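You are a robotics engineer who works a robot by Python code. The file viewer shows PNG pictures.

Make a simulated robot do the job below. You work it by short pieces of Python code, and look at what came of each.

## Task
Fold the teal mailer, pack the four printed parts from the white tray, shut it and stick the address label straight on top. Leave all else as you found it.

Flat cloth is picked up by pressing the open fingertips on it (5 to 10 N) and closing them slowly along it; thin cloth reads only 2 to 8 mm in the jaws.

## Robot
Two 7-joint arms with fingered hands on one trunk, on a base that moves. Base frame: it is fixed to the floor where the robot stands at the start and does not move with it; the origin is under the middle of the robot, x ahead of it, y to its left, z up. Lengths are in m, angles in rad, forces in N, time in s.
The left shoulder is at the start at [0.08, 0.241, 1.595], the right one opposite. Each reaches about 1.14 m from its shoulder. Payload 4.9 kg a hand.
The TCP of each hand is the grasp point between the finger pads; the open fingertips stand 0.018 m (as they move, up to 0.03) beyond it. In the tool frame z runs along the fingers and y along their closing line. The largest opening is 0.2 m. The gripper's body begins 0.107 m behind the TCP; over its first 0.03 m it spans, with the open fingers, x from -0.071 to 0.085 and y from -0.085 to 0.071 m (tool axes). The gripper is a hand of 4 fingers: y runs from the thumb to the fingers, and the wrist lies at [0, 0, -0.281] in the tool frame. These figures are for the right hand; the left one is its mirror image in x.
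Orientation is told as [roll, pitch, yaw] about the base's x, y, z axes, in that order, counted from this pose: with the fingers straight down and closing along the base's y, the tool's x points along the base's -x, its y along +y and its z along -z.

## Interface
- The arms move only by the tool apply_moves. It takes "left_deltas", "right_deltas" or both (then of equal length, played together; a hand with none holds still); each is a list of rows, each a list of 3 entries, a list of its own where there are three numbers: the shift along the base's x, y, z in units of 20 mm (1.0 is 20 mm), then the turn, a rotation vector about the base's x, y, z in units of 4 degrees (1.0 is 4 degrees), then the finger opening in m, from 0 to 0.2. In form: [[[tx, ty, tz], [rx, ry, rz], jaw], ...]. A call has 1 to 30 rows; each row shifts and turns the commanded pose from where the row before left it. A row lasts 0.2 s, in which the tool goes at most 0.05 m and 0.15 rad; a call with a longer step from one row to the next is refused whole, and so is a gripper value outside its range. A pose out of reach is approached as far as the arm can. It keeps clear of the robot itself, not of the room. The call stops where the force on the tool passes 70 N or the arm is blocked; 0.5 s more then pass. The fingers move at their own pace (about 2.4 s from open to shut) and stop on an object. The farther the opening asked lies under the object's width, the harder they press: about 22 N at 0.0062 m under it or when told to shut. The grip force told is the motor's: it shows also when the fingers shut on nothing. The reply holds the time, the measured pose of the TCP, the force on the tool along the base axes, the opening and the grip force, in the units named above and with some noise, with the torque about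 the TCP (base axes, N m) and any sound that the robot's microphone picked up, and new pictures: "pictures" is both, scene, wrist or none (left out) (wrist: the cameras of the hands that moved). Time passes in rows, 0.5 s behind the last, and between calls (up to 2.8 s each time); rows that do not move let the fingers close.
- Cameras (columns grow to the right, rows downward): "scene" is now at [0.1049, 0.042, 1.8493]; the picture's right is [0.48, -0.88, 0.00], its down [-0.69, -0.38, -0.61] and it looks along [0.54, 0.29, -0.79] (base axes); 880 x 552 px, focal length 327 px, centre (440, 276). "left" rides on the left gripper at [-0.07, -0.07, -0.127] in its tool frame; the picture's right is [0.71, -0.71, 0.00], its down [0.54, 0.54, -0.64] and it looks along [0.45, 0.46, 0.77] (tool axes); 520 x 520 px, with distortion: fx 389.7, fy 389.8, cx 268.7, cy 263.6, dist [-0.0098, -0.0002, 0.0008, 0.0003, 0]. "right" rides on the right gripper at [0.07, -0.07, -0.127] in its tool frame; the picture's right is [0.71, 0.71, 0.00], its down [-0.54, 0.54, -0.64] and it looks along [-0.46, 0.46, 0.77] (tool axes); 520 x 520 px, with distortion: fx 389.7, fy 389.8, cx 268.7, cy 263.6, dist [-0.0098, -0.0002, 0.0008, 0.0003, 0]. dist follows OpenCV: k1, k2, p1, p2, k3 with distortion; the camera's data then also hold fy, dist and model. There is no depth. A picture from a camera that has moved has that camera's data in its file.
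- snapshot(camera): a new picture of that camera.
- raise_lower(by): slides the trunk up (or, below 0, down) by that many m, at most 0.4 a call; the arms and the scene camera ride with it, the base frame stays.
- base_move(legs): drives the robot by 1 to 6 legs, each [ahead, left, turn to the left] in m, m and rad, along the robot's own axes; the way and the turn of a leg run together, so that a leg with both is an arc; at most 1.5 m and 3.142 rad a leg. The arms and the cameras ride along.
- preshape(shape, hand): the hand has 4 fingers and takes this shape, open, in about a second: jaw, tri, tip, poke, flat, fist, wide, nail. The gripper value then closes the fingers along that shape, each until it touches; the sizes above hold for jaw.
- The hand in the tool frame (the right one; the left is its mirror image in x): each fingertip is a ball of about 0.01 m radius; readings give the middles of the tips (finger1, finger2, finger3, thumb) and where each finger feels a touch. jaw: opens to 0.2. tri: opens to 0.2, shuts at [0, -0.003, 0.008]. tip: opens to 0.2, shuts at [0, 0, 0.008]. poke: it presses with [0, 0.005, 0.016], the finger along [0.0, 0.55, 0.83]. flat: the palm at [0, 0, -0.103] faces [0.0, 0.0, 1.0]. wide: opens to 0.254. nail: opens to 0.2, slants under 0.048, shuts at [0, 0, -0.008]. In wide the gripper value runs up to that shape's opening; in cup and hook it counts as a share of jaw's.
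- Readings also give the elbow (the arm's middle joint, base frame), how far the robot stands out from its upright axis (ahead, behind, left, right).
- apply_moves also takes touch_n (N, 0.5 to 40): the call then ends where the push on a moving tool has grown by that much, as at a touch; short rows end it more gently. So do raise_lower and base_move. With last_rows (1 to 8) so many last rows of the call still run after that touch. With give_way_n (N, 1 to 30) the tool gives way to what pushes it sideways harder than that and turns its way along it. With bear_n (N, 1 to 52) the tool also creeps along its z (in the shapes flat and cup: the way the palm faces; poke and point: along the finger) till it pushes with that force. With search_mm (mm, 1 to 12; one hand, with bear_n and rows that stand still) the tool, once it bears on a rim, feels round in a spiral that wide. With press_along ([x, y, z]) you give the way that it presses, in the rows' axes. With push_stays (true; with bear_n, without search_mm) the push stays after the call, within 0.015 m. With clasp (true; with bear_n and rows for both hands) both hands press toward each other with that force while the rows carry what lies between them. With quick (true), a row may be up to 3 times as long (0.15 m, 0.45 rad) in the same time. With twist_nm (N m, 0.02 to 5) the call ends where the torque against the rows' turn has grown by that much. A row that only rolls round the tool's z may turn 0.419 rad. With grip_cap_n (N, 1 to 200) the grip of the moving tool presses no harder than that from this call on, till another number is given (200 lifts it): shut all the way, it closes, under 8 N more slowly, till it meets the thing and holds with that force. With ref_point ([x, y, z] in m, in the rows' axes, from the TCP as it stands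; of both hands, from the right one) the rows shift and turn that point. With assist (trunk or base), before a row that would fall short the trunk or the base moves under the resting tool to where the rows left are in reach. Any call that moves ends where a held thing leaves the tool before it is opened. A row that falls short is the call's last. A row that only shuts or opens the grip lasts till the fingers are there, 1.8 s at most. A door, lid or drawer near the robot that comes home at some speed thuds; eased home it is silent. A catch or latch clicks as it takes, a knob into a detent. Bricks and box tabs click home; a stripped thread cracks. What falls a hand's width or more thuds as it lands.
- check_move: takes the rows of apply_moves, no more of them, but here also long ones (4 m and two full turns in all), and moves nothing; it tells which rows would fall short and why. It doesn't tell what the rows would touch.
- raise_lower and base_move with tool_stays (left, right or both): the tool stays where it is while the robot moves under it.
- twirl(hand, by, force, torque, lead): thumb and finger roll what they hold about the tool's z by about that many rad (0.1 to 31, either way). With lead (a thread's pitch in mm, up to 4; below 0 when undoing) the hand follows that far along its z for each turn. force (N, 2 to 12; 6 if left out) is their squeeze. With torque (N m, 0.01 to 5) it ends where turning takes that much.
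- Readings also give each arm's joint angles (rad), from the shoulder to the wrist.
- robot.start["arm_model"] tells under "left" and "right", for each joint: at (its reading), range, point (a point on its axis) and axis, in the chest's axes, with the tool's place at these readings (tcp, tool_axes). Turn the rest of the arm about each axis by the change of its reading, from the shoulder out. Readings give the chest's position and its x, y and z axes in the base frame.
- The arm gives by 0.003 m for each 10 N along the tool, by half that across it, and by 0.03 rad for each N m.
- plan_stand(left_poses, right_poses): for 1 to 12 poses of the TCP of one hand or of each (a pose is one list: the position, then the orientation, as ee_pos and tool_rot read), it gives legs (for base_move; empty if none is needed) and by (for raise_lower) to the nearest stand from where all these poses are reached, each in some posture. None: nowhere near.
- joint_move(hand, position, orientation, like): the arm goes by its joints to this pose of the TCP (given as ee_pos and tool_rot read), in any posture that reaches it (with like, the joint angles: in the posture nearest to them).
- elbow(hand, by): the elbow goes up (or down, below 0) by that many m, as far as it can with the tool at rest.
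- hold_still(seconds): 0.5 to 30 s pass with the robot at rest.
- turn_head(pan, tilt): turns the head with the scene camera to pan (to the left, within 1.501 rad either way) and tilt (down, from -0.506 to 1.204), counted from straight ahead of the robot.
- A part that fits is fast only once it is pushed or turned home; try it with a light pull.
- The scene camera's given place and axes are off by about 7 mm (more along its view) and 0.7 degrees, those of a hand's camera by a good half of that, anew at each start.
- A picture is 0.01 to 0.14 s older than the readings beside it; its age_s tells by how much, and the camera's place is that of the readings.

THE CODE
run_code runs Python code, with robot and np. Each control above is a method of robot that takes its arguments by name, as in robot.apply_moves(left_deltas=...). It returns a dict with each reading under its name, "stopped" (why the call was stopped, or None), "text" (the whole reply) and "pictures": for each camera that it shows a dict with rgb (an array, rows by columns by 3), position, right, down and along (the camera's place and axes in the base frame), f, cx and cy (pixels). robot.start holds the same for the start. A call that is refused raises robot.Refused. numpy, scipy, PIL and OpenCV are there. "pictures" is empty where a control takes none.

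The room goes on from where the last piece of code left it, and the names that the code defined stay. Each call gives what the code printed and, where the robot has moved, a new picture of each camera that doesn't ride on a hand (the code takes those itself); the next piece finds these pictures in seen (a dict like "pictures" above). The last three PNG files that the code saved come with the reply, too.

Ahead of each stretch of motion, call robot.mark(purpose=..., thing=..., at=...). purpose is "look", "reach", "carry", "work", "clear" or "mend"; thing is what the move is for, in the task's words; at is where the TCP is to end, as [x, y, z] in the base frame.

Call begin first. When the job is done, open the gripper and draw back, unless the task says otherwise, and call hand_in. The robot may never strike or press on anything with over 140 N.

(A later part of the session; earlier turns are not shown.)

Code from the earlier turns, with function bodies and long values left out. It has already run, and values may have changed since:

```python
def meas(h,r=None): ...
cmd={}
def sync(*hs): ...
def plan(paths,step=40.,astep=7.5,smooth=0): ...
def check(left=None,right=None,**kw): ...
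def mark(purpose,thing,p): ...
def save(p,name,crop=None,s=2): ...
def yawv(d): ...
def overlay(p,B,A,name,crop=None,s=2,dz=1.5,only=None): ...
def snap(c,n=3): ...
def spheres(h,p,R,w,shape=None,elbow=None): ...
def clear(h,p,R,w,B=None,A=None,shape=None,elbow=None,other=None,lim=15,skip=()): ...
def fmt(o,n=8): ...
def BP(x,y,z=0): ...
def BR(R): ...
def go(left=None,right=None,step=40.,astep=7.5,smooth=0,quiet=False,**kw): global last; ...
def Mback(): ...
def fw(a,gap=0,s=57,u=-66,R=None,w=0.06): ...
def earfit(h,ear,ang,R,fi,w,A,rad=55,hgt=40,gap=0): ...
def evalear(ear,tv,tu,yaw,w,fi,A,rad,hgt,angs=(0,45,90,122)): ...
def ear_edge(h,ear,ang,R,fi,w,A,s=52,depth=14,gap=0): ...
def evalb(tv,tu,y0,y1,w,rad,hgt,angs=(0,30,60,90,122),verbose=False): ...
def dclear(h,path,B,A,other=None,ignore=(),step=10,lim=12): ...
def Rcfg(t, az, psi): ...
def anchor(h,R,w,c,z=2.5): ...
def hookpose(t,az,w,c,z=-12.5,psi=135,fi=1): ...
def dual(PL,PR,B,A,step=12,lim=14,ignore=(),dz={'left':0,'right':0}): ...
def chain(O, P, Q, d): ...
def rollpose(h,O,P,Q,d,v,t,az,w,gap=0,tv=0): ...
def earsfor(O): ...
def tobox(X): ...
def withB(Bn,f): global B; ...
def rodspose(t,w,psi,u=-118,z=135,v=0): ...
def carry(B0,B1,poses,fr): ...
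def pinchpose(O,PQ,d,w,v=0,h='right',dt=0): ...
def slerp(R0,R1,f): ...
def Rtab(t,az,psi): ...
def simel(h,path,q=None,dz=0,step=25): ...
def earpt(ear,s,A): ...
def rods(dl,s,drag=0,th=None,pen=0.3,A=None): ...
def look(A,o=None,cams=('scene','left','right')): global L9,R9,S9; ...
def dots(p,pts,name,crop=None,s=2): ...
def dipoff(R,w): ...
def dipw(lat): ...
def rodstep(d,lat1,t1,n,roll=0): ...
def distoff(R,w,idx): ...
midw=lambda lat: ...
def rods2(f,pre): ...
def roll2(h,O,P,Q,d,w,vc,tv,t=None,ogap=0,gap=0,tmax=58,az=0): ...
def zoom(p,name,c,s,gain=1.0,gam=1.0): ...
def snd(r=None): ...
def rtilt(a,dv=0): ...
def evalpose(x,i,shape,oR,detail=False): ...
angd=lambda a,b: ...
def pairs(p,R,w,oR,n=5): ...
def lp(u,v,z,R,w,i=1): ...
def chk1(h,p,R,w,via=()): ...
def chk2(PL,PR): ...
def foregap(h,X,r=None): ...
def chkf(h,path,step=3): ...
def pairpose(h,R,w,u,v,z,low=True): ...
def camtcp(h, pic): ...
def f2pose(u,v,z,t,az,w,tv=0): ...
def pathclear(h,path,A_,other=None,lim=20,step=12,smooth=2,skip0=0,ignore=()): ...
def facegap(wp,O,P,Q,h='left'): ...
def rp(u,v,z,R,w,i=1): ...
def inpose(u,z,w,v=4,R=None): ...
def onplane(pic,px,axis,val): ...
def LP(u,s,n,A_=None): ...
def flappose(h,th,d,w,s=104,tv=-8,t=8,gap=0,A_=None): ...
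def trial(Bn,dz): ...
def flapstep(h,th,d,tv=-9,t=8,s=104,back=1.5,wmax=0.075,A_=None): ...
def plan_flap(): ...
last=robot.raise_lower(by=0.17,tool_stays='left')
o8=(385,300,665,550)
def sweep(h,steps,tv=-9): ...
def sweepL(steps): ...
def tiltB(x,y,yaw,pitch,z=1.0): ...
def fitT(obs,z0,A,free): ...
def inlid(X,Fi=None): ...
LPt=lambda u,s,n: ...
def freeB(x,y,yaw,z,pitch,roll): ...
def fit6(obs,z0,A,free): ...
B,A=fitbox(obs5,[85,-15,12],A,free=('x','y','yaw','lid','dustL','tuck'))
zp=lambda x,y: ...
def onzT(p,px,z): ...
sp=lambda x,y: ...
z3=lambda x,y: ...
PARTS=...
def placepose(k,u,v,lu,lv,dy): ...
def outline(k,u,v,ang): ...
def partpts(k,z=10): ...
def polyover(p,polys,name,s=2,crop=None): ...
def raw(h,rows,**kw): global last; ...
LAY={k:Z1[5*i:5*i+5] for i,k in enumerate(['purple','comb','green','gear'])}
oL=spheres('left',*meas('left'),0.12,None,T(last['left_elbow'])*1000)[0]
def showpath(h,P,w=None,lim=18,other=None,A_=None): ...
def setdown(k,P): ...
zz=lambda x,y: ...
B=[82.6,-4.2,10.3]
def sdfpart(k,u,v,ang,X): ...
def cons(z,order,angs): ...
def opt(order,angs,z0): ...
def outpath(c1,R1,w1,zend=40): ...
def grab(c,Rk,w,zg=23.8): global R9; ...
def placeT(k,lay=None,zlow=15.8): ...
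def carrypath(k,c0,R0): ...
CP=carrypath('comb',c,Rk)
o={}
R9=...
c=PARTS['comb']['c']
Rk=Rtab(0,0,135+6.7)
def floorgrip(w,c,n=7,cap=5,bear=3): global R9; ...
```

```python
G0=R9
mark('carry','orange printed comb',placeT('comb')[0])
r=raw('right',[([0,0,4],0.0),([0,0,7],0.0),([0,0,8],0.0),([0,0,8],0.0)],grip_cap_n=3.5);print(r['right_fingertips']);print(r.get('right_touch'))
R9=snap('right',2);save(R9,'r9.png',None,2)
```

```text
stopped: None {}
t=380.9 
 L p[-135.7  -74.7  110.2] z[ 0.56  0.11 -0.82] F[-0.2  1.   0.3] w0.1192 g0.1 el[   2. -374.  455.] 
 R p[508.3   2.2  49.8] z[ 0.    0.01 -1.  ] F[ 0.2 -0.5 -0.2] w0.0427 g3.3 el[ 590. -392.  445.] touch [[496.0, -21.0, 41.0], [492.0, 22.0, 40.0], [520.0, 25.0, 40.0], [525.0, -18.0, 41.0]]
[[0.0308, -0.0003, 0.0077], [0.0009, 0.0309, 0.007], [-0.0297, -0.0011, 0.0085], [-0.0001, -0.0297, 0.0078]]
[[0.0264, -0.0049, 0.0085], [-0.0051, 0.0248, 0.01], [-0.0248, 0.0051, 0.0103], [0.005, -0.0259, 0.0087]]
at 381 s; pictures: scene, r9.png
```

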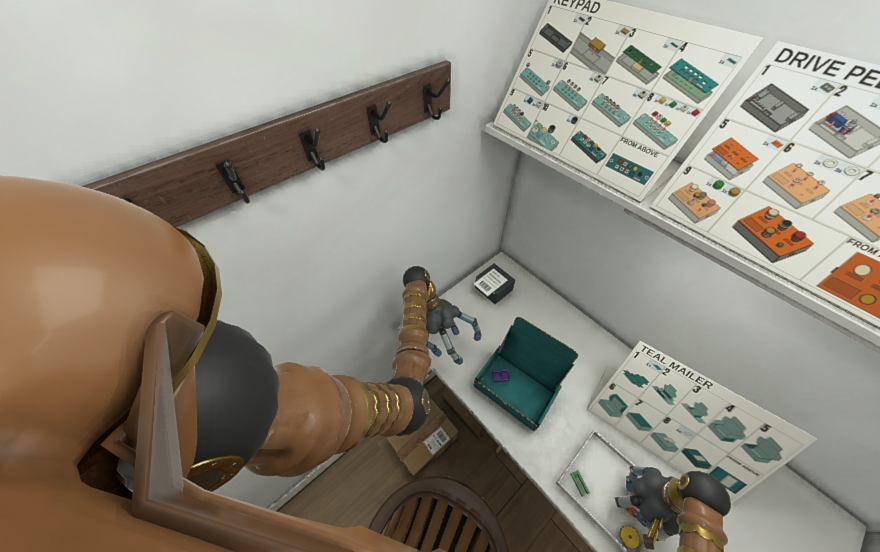

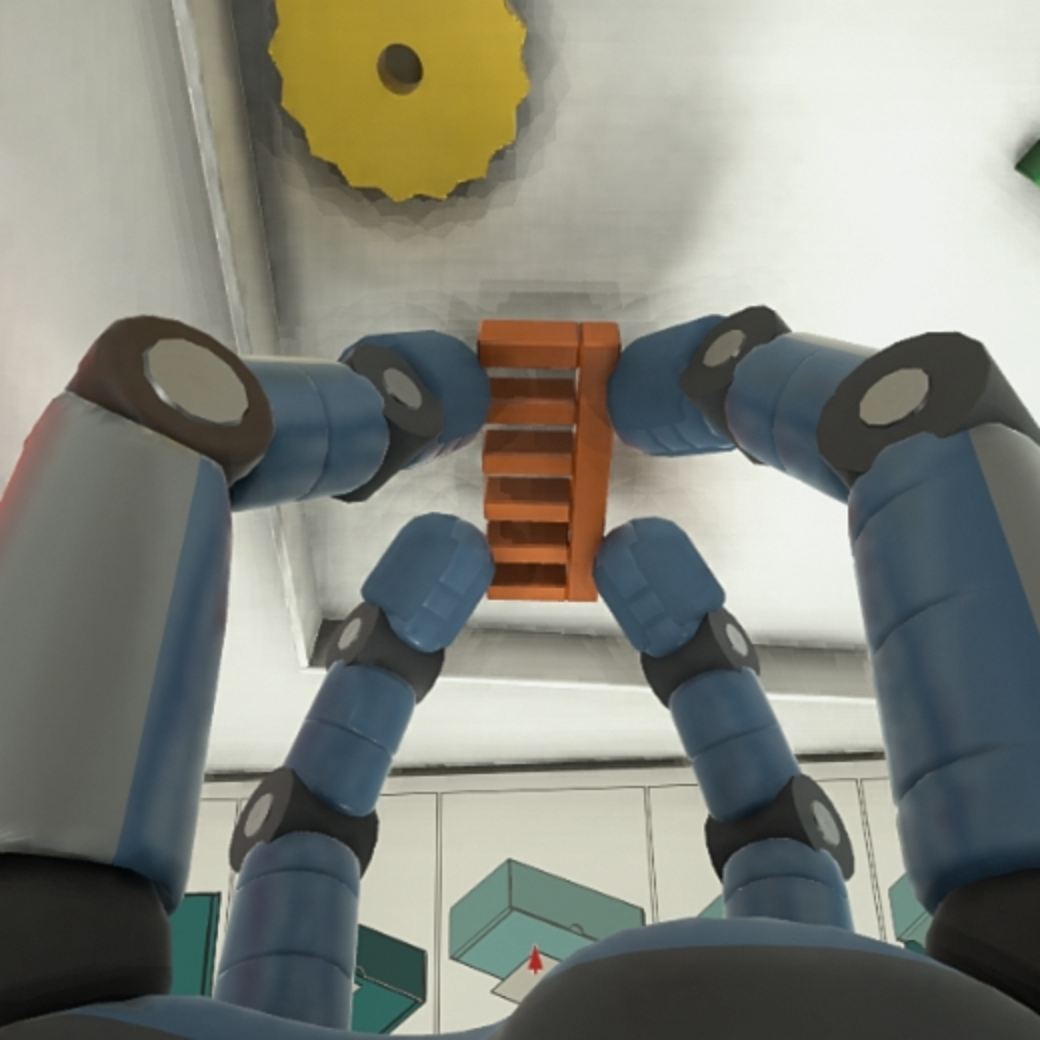

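```python
LAY['comb']=np.array([59,-2,-18,-3,2.])
CP=carrypath('comb',c,Rk)[1:];CP[0]=([c[0]-14,c[1]-8,72],Rk,None,14)
r=go(right=CP,smooth=2,astep=6);snd(r)
p,R=meas('right');print([tobox(p+R@np.array(t)*1000).round(1) for t in last['right_fingertips']])
R9=snap('right',2);overlay(R9,B,A,'r9o.png',None,2)
```

```text
t=386.6 
 L p[-137.1  -75.2  108.6] z[ 0.56  0.11 -0.82] F[-0.1 -0.7 -0.3] w0.1192 g0.0 el[   5. -373.  457.] 
 R p[137.6   2.1  31.4] z[ 0.29  0.1  -0.95] F[-0.3  0.2 -0.2] w0.0427 g3.1 el[ 333. -297.  455.] touch [[132.0, -20.0, 17.0], [123.0, 21.0, 18.0], [149.0, 25.0, 25.0], [158.0, -14.0, 26.0]]
SOUND: []
[array([ 38.1, -26. ,  16.7]), array([35.7, 18.3, 18. ]), array([76.7, 18.3, 31.3]), array([ 78.6, -23.5,  29.8])]
at 387 s; pictures: scene, r9o.png
```

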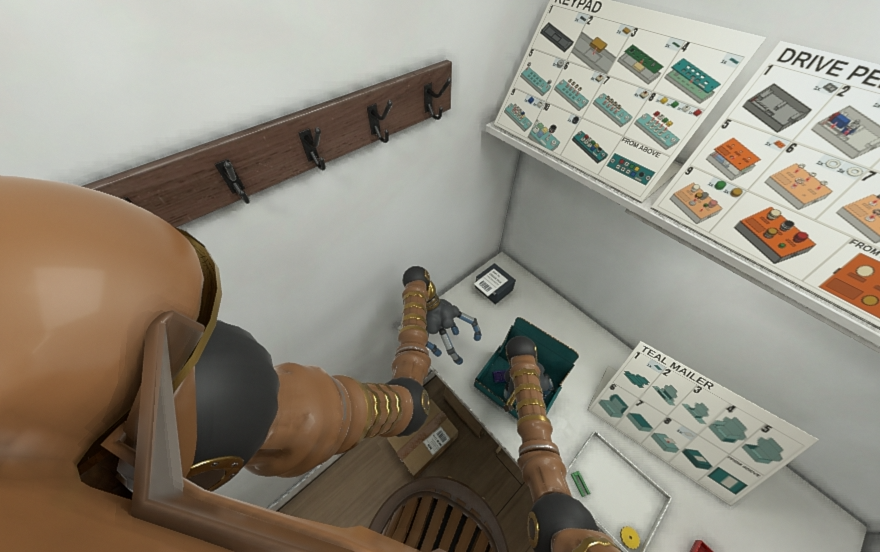

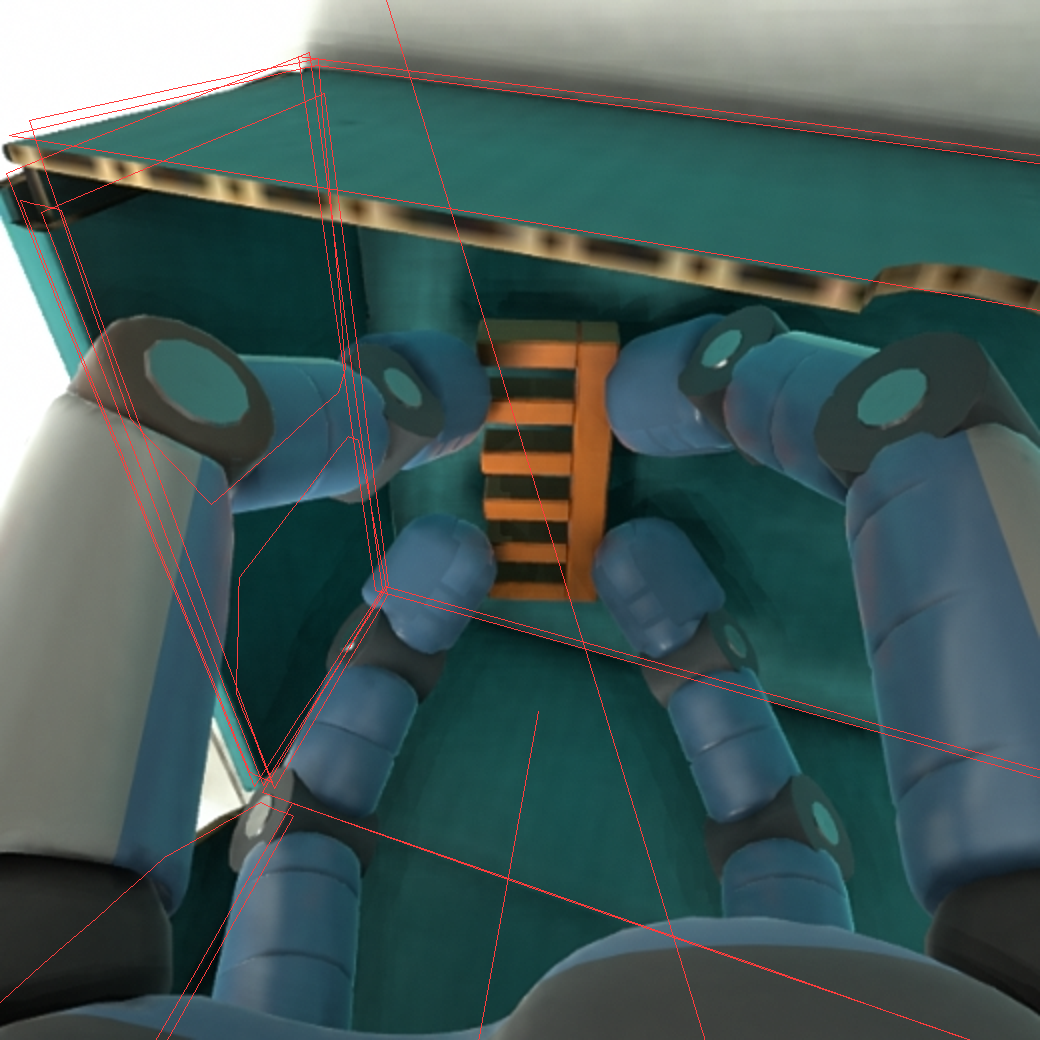

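```python
p0,R0=cmd['right'][0].copy(),cmd['right'][1]
r=go(right=[(p0-[0,0,2.2],R0,0.0),(None,None,0.053),(None,)],quiet=True)
k='green';c=PARTS[k]['c'];Rk=Rtab(0,0,135+PARTS[k]['ax']);cd=c+24.7*yawv(PARTS[k]['ax']+90)[:2]
ax=-R0[:,2];up=lambda d:p0+ax*d*0.7+np.array([0,0,d*0.3])
OP=[(up(14),R0,0.053,8),(up(45),R0,0.05,18),(up(86)+BR(np.eye(3))@[0,-14,0],R0,0.05,24),(BP(70,-74,120),slerp(R0,Rk,0.2),0.05,36),(BP(190,-80,118),slerp(R0,Rk,0.6),0.05,42),([cd[0]-14,cd[1]-6,82],Rk,0.05,36),([cd[0],cd[1],54],Rk,0.05,18),([cd[0],cd[1],40],Rk,0.05,14)]
o=pathclear('right',OP,A,oL,lim=12,step=40,ignore=('tray','base','table'));print(fmt(o,14))
if min(list(o.values())+[99])>1.5:
    mark('reach','green printed clip',[cd[0],cd[1],31])
    r=go(right=OP,smooth=2,astep=6);snd(r)
    R9=snap('right',2);polyover(R9,[partpts(q,12) for q in ('green','gear')],'r9.png')
    S9=snap('scene',3);overlay(S9,B,A,'s9o.png',o8,4)
```

```text
f3p-dustR:3 f4m-inR:4 f4m-topR:4 f3m-dustR:5 palm-lid:6 f4d-inR:7 f3m-inR:7 f1p-front:8 f4m-feR:8 f3m-topR:8 f4p-topR:8 f4p-inR:8 f3d-inR:10 f1m-front:10
t=392.9 
 L p[-135.   -73.1  109.1] z[ 0.56  0.11 -0.82] F[0.5 1.3 0.6] w0.1192 g0.2 el[   4. -373.  456.] 
 R p[393.5 -42.   38.2] z[-0. -0. -1.] F[ 0.3 -0.3 -0.9] w0.0502 g0.1 el[ 578. -395.  440.] 
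SOUND: []
at 393 s; pictures: scene, r9.png, s9o.png
```

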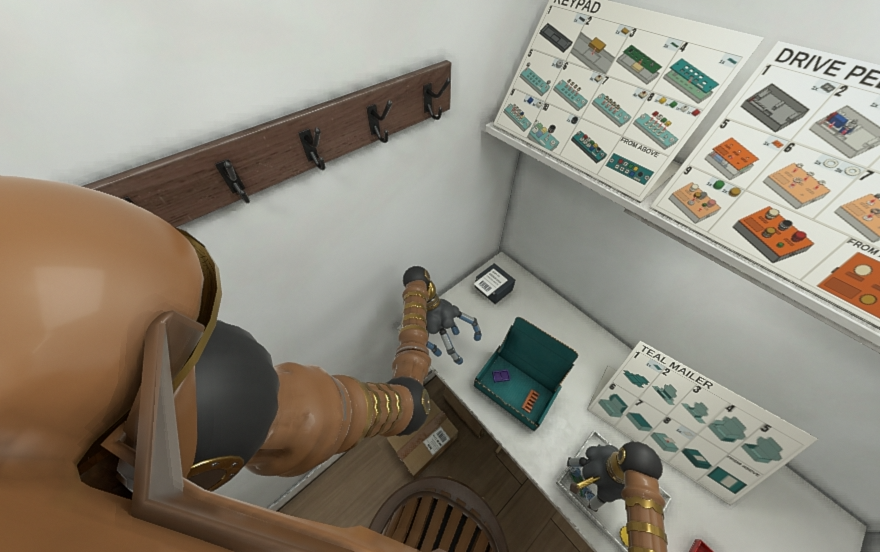

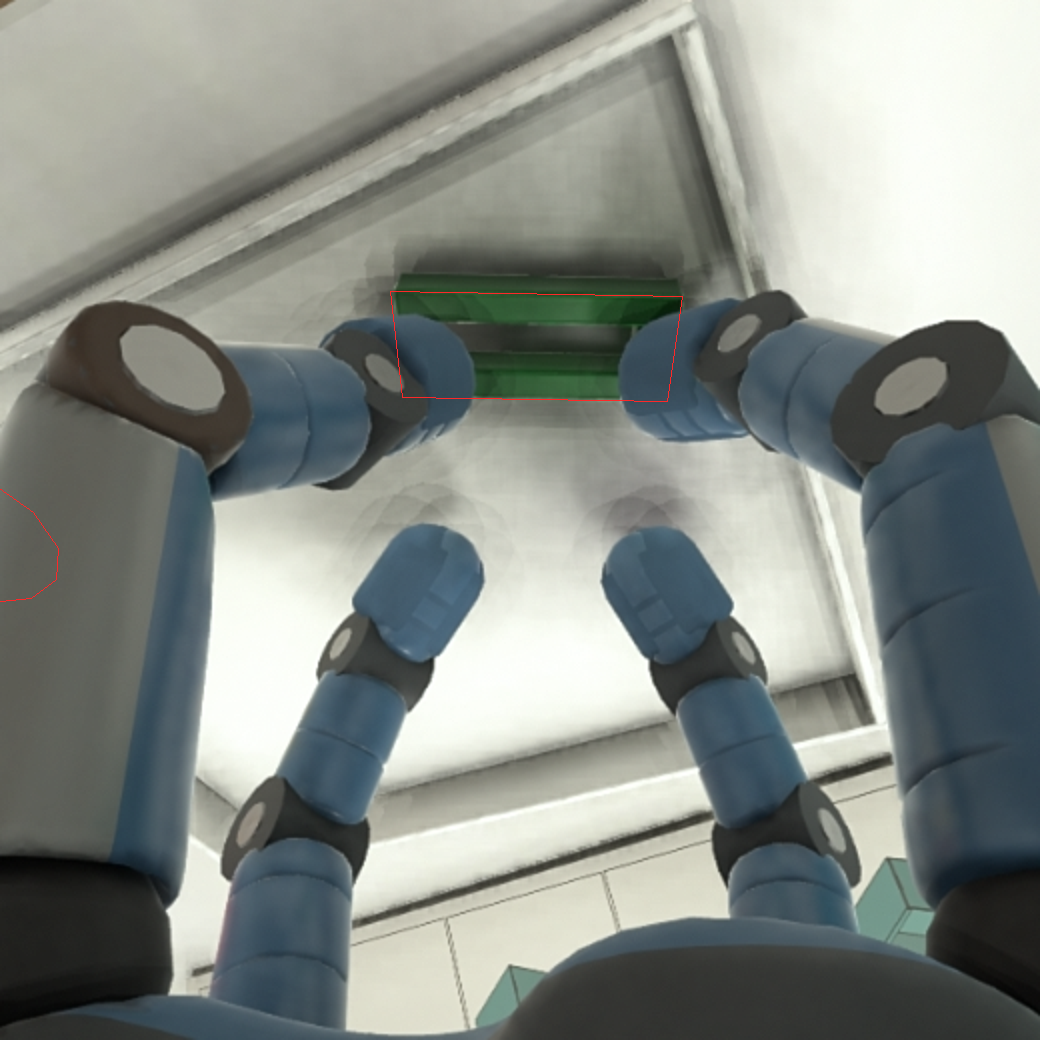

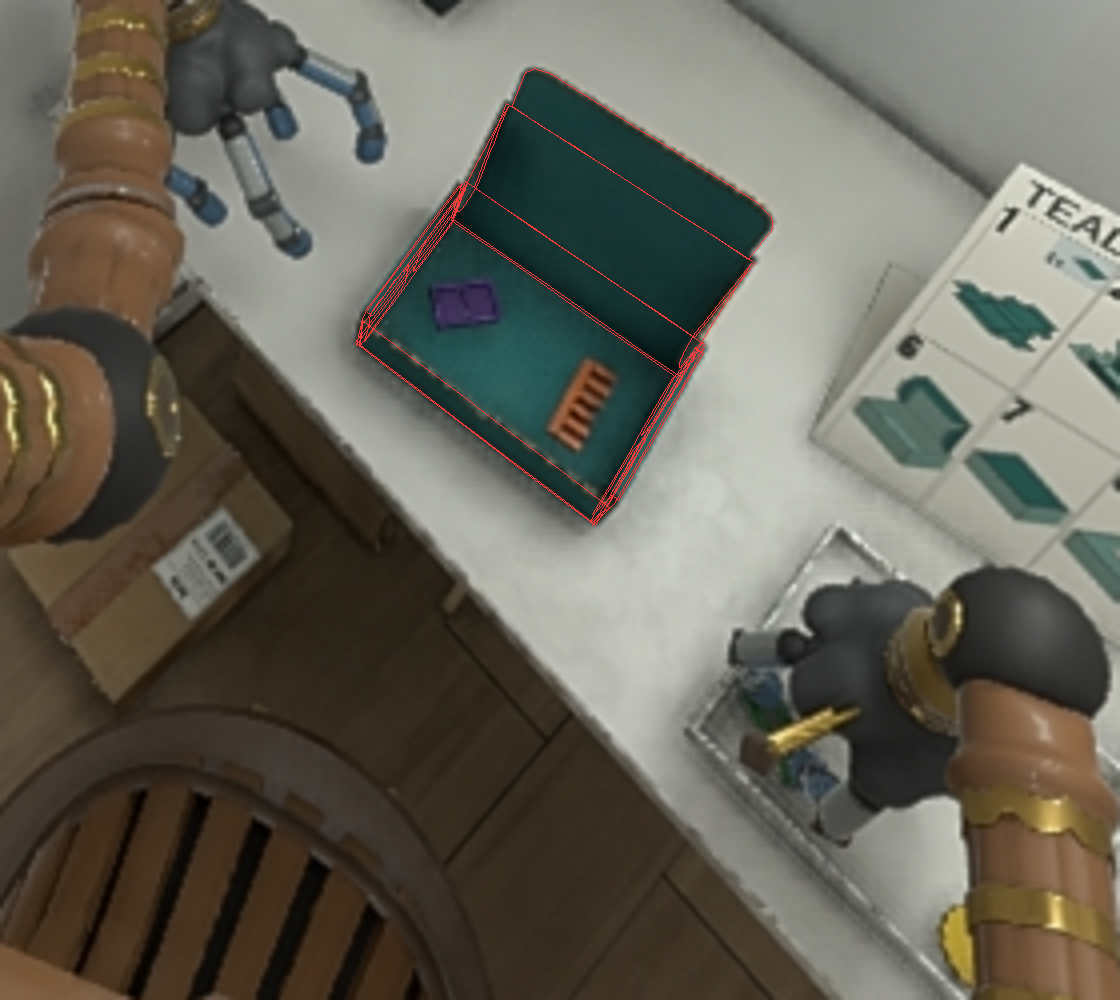

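```python
mark('work','green printed clip: slide it out of the tray corner',[cd[0]+24,cd[1]+19,31])
e=np.r_[cd-meas('right')[0][:2],0]
r=raw('right',[(e+[0,0,-3.5],0.05)]+[([0,0,-1.3],0.05)]*8,touch_n=2.0)
r=raw('right',[([4,3.2,0],0.05)]*6,bear_n=2.5)
c=PARTS['green']['c']+[24,19]
mark('reach','green printed clip',[c[0],c[1],23])
p0=cmd['right'][0].copy()
r=go(right=[(p0+[0,0,8],Rk,0.058,8),([c[0]+2,c[1]+5,40],Rk,0.058,11),([c[0],c[1],36],Rk,0.058,8)],smooth=1)
PARTS['green']['c']=c
R9=snap('right',2);polyover(R9,[partpts(q,12.5) for q in ('green','gear')],'r9.png')
```

```text
stopped: stopped in row 5 (right hand): the force on the tool changed by as much as was asked; the commanded pose now lies on the row's line, as far along as the tool got {'stopped in row 5 (right hand)': "the force on the tool changed by as much as was asked; the commanded pose now lies on the row's line, as far along as the tool got"}
t=394.4 stopped in row 5 (right hand): the force on the tool changed by as much as 
 L p[-135.   -73.   109.1] z[ 0.56  0.11 -0.82] F[ 0.7 -0.6  0. ] w0.1192 g0.0 el[   4. -373.  456.] 
 R p[396.6 -42.7  33.4] z[-0. -0. -1.] F[ 0.2  0.  -0.3] w0.0502 g0.1 el[ 581. -395.  440.] touch [[365.0, -54.0, 13.0], None, None, None]
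stopped: None {}
t=395.9 
 L p[-135.   -73.1  109.1] z[ 0.56  0.11 -0.82] F[-0.1  0.1  0.1] w0.1192 g0.1 el[   4. -373.  456.] 
 R p[421.7 -24.3  32.5] z[-0.01 -0.   -1.  ] F[0.9 0.5 3.2] w0.0506 g0.1 el[ 574. -394.  443.] touch [[390.0, -36.0, 14.0], None, None, None]
t=397.3 
 L p[-135.   -73.1  109.1] z[ 0.56  0.11 -0.82] F[-1.3 -0.8  0.8] w0.1192 g0.0 el[   6. -372.  459.] 
 R p[409.1 -46.3  35.1] z[ 0.01  0.   -1.  ] F[-0.3 -0.6 -0.4] w0.0580 g0.1 el[ 590. -405.  444.]
at 397 s; pictures: scene, r9.png
```

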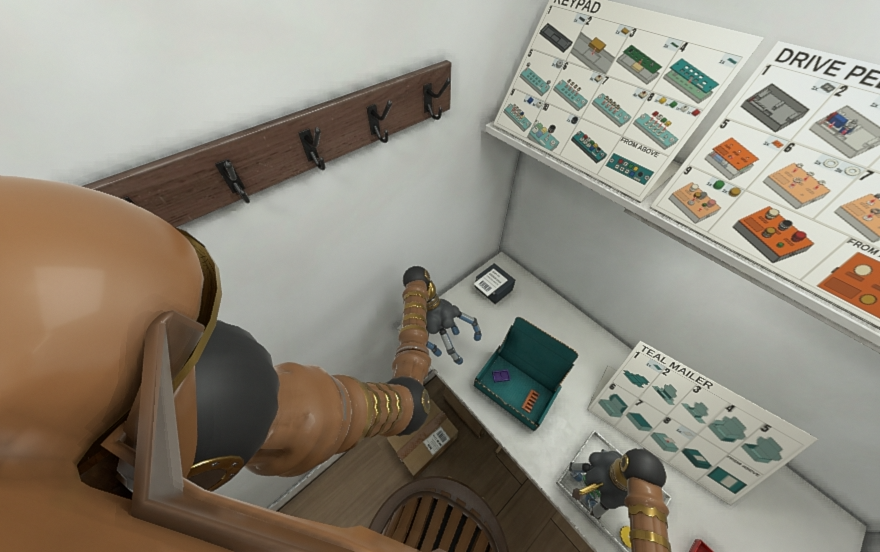

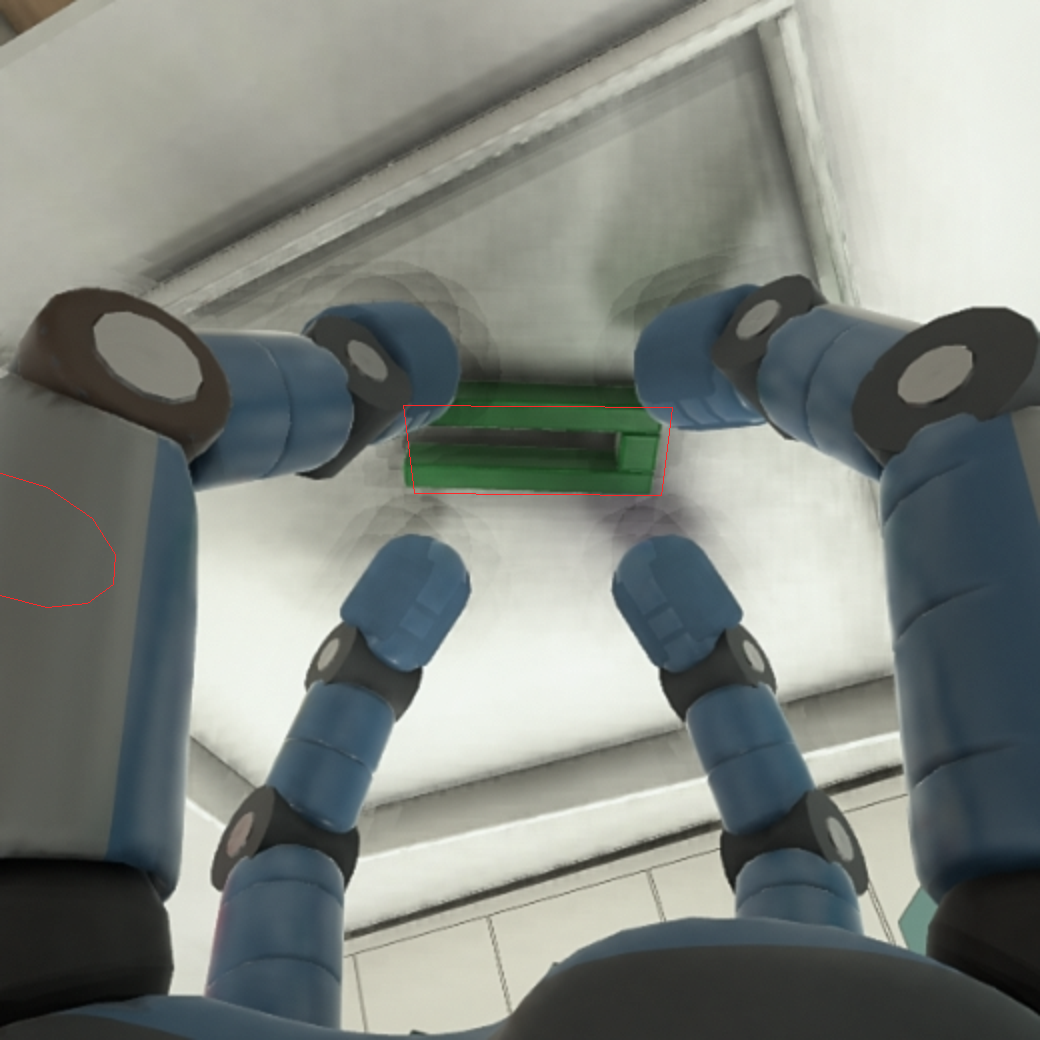

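```python
c=np.array([411.8,-47.2])
def floorgrip(w,c,n=7,cap=5,bear=3):
    p=meas('right')[0];e=np.r_[c-p[:2],0];dz=p[2]-26
    r=raw('right',[(e/2+[0,0,-dz/2],w)]*2+[([0,0,-1.2],w)]*n,touch_n=2.0)
    if meas('right')[0][2]>25.5: print('too high');return False
    r=raw('right',[([0,0,0],0.0)]*4,grip_cap_n=cap,bear_n=bear);t=np.array(r['right_fingertips'])*1000;tc=r.get('right_touch');print(t.round(1).tolist(),tc)
    return tc is not None and all(x is not None for x in tc)
def liftcheck(k):
    global R9,G0
    G0=snap('right',1)
    mark('carry',{'green':'green printed clip','gear':'yellow printed gear'}[k],placeT(k)[0])
    r=raw('right',[([0,0,4],0.0),([0,0,7],0.0),([0,0,8],0.0),([0,0,8],0.0)],grip_cap_n=3.5);print(r['right_fingertips']);print(r.get('right_touch'))
    R9=snap('right',2);save(G0,'g0.png',(150,130,390,330),3);save(R9,'r9.png',(150,130,390,330),3)
if floorgrip(0.058,c): liftcheck('green')
```

```text
stopped: stopped in row 7 (right hand): the force on the tool changed by as much as was asked; the commanded pose now lies on the row's line, as far along as the tool got {'stopped in row 7 (right hand)': "the force on the tool changed by as much as was asked; the commanded pose now lies on the row's line, as far along as the tool got"}
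t=399.1 stopped in row 7 (right hand): the force on the tool changed by as much as 
 L p[-135.   -72.9  109.2] z[ 0.56  0.11 -0.82] F[ 0.3 -0.2  0.3] w0.1192 g0.0 el[   6. -372.  459.] 
 R p[412.2 -47.1  24.3] z[ 0.01  0.   -1.  ] F[-1.6  0.  -0.2] w0.0586 g0.1 el[ 586. -403.  445.] 
stopped: None {}
t=401.8 
 L p[-135.1  -73.2  109.1] z[ 0.56  0.11 -0.82] F[ 0.  -0.1 -0.2] w0.1192 g0.1 el[   6. -372.  459.] 
 R p[412.4 -46.8  22.5] z[ 0.  0. -1.] F[0.1 0.7 3.2] w0.0408 g5.2 el[ 586. -403.  445.] touch [[390.0, -50.0, 13.0], [400.0, -28.0, 13.0], [436.0, -42.0, 13.0], [424.0, -66.0, 13.0]]
[[27.3, -0.2, 6.7], [-1.7, 28.0, 6.9], [-28.9, 1.6, 7.4], [0.1, -26.3, 7.3]] [[0.0217, 0.0054, 0.0092], [0.0044, 0.0226, 0.0091], [-0.0236, -0.0048, 0.0095], [-0.0037, -0.022, 0.0094]]
stopped: None {}
t=402.9 
 L p[-135.   -73.3  109.1] z[ 0.56  0.11 -0.82] F[0.1 0.8 0.4] w0.1192 g0.0 el[   6. -372.  459.] 
 R p[411.4 -46.3  48.2] z[ 0.  0. -1.] F[-0.3 -0.5  0.5] w0.0396 g3.6 el[ 593. -411.  445.] touch [[389.0, -50.0, 39.0], [399.0, -26.0, 38.0], [436.0, -42.0, 39.0], [424.0, -65.0, 39.0]]
[[0.0275, 0.0006, 0.0074], [-0.0007, 0.0281, 0.0081], [-0.0292, -0.0002, 0.0077], [0.0001, -0.0263, 0.0073]]
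[[0.0218, 0.0048, 0.009], [0.0036, 0.0229, 0.0102], [-0.0243, -0.0054, 0.0096], [-0.0047, -0.0219, 0.0094]]
at 403 s; pictures: scene, g0.png, r9.png
```

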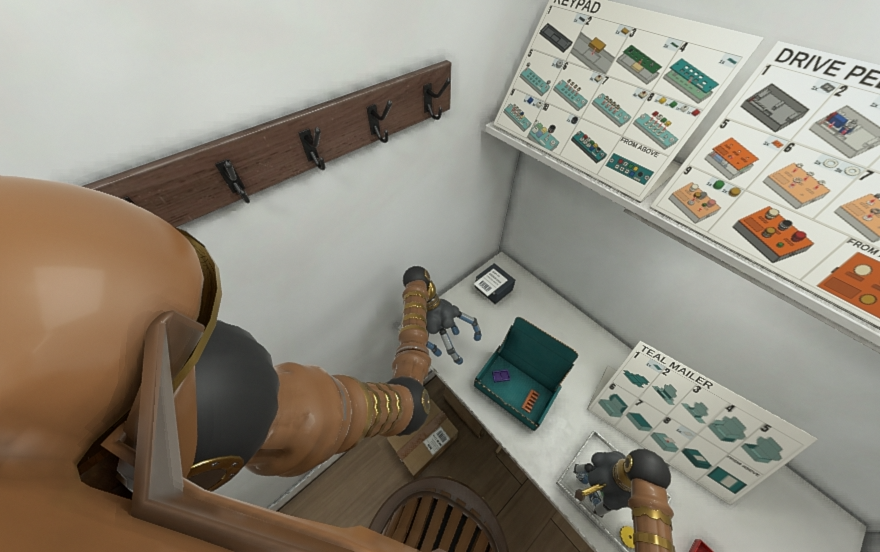

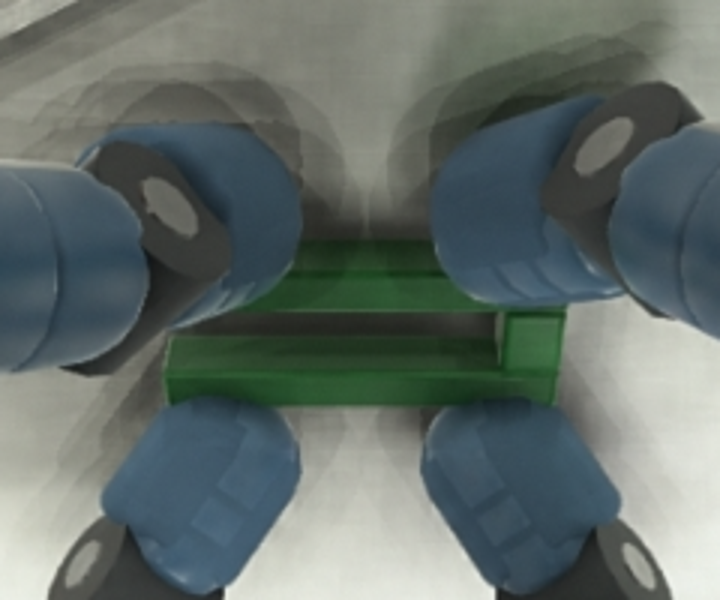

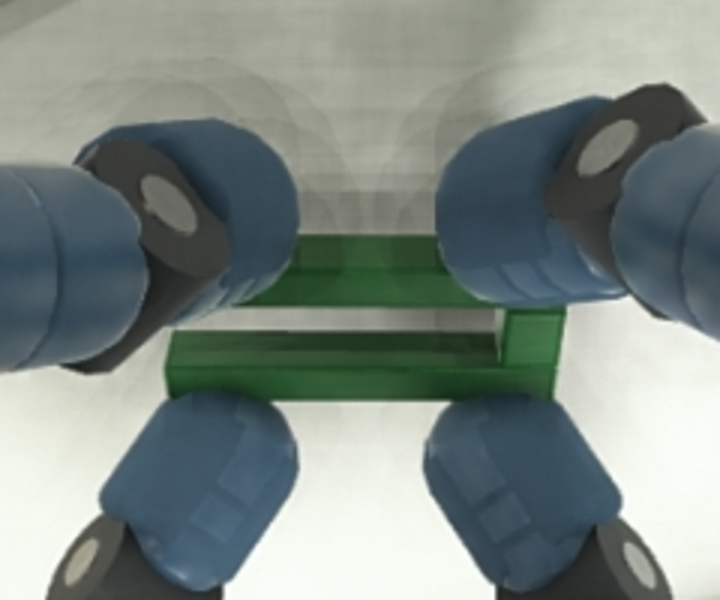

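```python
S9=snap('scene',4);zoom(S9,'z1.png',(480,360,560,425),12,1.7,0.8)
import cv2
def blob(p,crop,hue,s=8):
    im=cv2.resize(p['rgb'][crop[1]:crop[3],crop[0]:crop[2]].astype(np.uint8),None,fx=s,fy=s,interpolation=cv2.INTER_CUBIC);h=cv2.cvtColor(im,cv2.COLOR_RGB2HSV)
    m=((h[...,0]>=hue[0])&(h[...,0]<=hue[1])&(h[...,1]>90)&(h[...,2]>45)).astype(np.uint8)
    n,l,st,_=cv2.connectedComponentsWithStats(m);i=1+np.argmax(st[1:,4]);ys,xs=np.nonzero(l==i)
    pts=np.array([onplane(p,(crop[0]+(x+.5)/s,crop[1]+(y+.5)/s),2,10)[:2] for x,y in cv2.convexHull(np.c_[xs,ys])[:,0]],np.float32)
    return cv2.minAreaRect(pts)
print(blob(S9,(485,362,550,420),(3,22)));print(blob(S9,(485,362,550,420),(120,150)))
```

```text
((60.0552978515625, -0.17050552368164062), (28.466066360473633, 76.12712097167969), 3.91413950920105)
((-60.87989807128906, 11.422037124633789), (54.0276985168457, 34.47728729248047), 44.42640686035156)
at 403 s; pictures: z1.png
```

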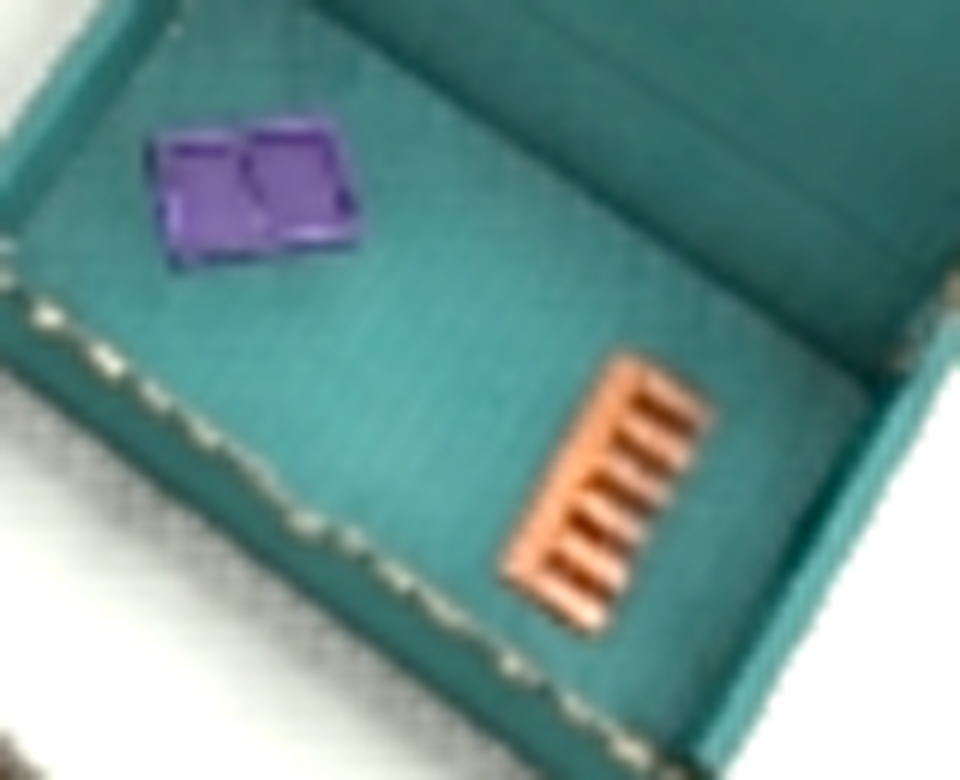

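```python
PARTS['green']['wrel']=0.046;PARTS['gear']['wrel']=0.052
S0={k:spheres('right',np.zeros(3),np.eye(3),P_['wrel']) for k,P_ in PARTS.items()}
DONE=[('purple',-60,10.3,45),('comb',60,0,93)]
res=[]
for z0 in ([11,-13,-10,2,-6,-3,28,-10,-16,3],[6,-22,0,8,0,8,26,0,-16,0],[8,30,0,-16,0,4,-20,0,8,0]):
    z=opt(['green','gear'],[0,0],z0);res.append(z)
```

```text
['green', 'gear'] [0, 0] min -34.6
[[ 70. -40.  18.  18.  15.]
 [-70.  40.  18.  18.  15.]]
['green', 'gear'] [0, 0] min 2.2
[[  4. -24.   1.   7.   0.]
 [  6.  28.   1. -14.  -0.]]
['green', 'gear'] [0, 0] min 2.9
[[  3.  33.  -4. -18.   1.]
 [  5. -19.   5.   5.   1.]]
at 403 s; pictures: none, as the robot has not moved
```

```python
LAY['green']=np.array([4,30.5,-4,-18,1.]);LAY['gear']=res[2][5:]
def carry2(k,w):
    p0,R0=cmd['right'][0].copy(),cmd['right'][1]
    pf,Rf=placeT(k,zlow=14.8);ax=-Rf[:,2];up=lambda d:pf+ax*d*0.7+np.array([0,0,d*0.3])
    pre=up(88);pb1=tobox(pre)
    P=[(p0+[-14,-4,24],R0,None,14),(BP(200,-78,120),slerp(R0,Rf,0.45),None,42),(BP(min(pb1[0]+55,66),-74,118),slerp(R0,Rf,0.8),None,38),(pre,Rf,None,24),(up(45),Rf,None,21),(up(18),Rf,None,14),(up(5),Rf,None,7),(pf,Rf,None,3)]
    o={}
    for s in plan({'right':P},40,6,2)['right'][4:]:
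        for q,v in clear('right',s[0],s[1],w,B,A,None,None,oL,lim=12).items():
            if 'base' not in q and 'table' not in q: o[q]=min(o.get(q,99),v)
    print(fmt(o,14),tobox(pf).round(1));check(right=P)
    return P,min(list(o.values())+[99])
CP,m=carry2('green',0.036)
if m>3:
    r=go(right=CP,smooth=2,astep=6);snd(r)
    p,R=meas('right');print([tobox(p+R@np.array(t)*1000).round(1) for t in last['right_fingertips']])
    R9=snap('right',2);overlay(R9,B,A,'r9o.png',None,2)
```

```text
f3m-back:8 f2m-back:8 f3m-lid:10 f3p-lid:10 f2p-lid:10 f2m-lid:10 f3d-back:11 f2d-back:11 [ 3.  26.2 29.1]
24 rows: every row is in reach
right fingertips at the last pose, as now bent (base frame): [[0.711, 0.367, 0.866], [0.745, 0.384, 0.877], [0.762, 0.349, 0.881], [0.728, 0.333, 0.869]]
t=405.6 stopped in row 12 (right hand): the held thing left the tool; the commanded
 L p[-136.5  -73.9  110. ] z[ 0.56  0.11 -0.82] F[0.3 0.3 0. ] w0.1192 g0.1 el[   7. -374.  458.] 
 R p[155.3 -60.1 119.4] z[ 0.03  0.26 -0.97] F[-0.7 -0.5 -0.2] w0.0271 g0.1 el[ 494. -366.  429.] 
SOUND: []
[array([ 45. , -79.8, 107.5]), array([ 46.9, -47.6, 114.6]), array([ 80.9, -50.4, 117.2]), array([ 76. , -83.3, 108.5])]
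at 406 s; pictures: scene, r9o.png
```

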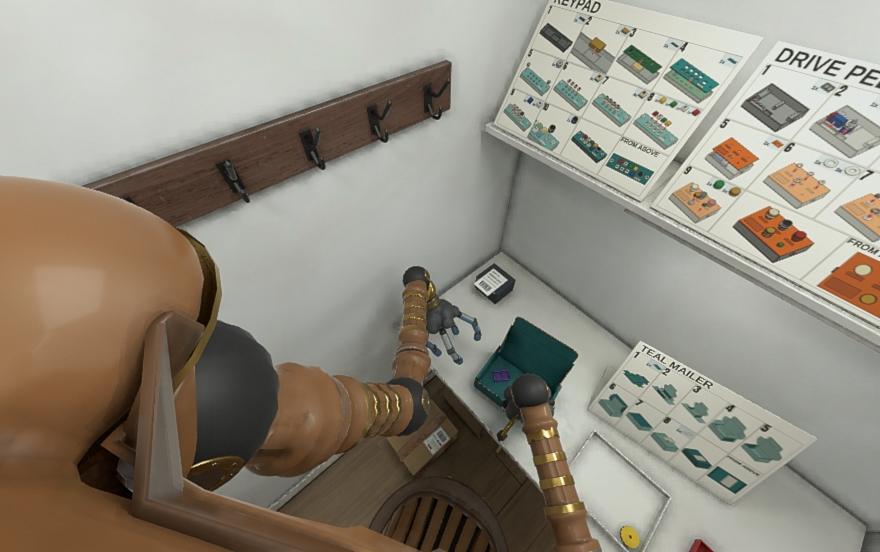

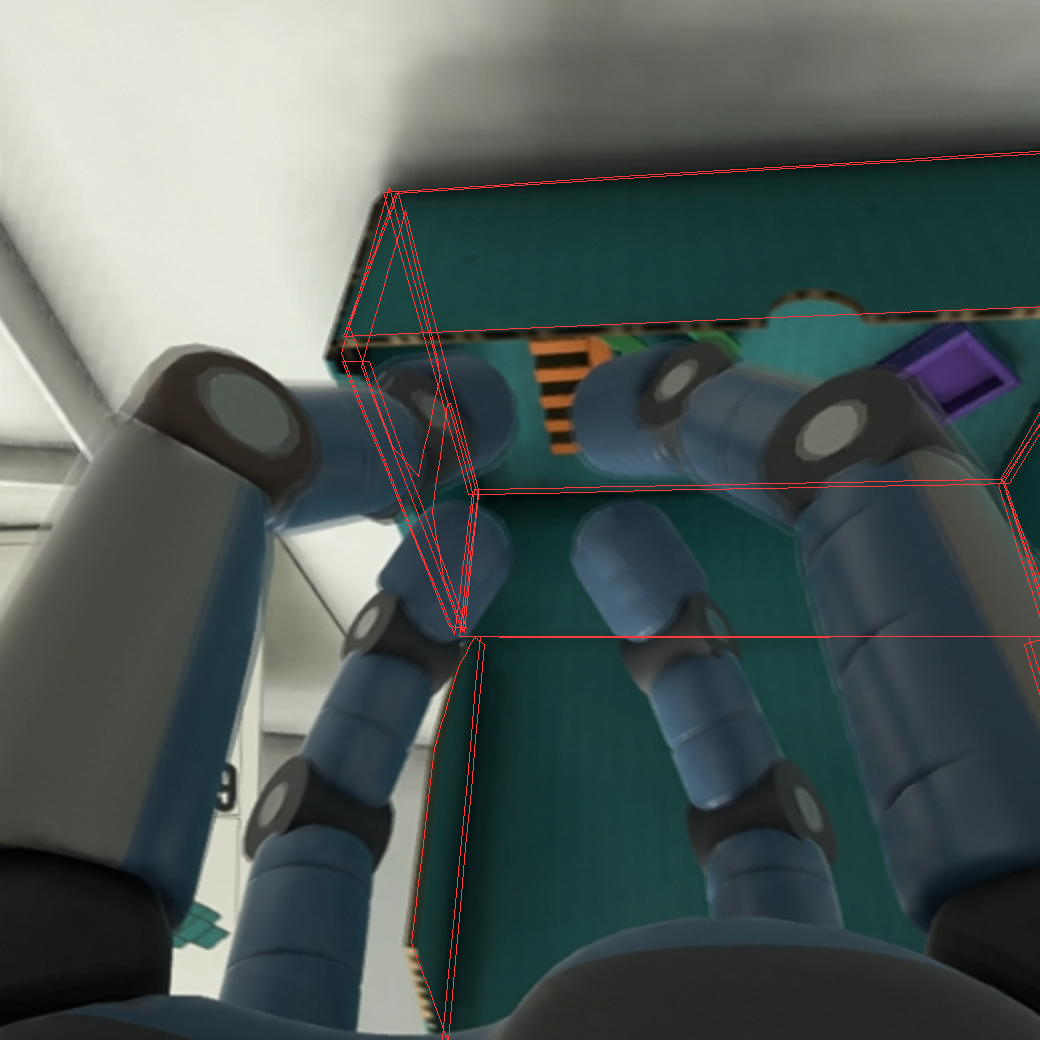

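```python
sync('right');cmd['right'][2]=0.0
print(last['text'][-700:])
R9=snap('right',4);zoom(R9,'z1.png',(240,130,420,250),6,1.8,0.7)
L9=snap('left',2);overlay(L9,B,A,'l9o.png',None,2)
S9=snap('scene',3);zoom(S9,'z2.png',(465,345,575,450),10,1.7,0.8)
```

```text
s: [[0.0224, -0.0001, 0.0074], [-0.0001, 0.0241, 0.0086], [-0.025, 0.0006, 0.0079], [0.0005, -0.0224, 0.0078]]
right_joint angles: [-0.956, -0.134, 0.319, 1.714, -0.195, -1.466, 0.141]
right_elbow: [0.4749, -0.1447, 1.2789]
right joints allow a turn about the tool's z of: [2.793, -3.142]
trunk travel left (down, up): [-0.743, 0.097]
robot x, y, heading: [0.2543, 0.0234, 0.633]
stands out: [0.664, 0.3, 0.449, 0.35]
chest position: [0.2617, 0.0257, 1.7248]
chest axes: [[0.8058, 0.5922, -0.0025], [-0.5922, 0.8058, 0.0001], [0.0021, 0.0014, 1.0]]
head pan, tilt: [0.496, 0.906]
stops so far: 3
stopped in row 12 (right hand): the held thing left the tool; the commanded pose is now the measured one
at 406 s; pictures: z1.png, l9o.png, z2.png
```

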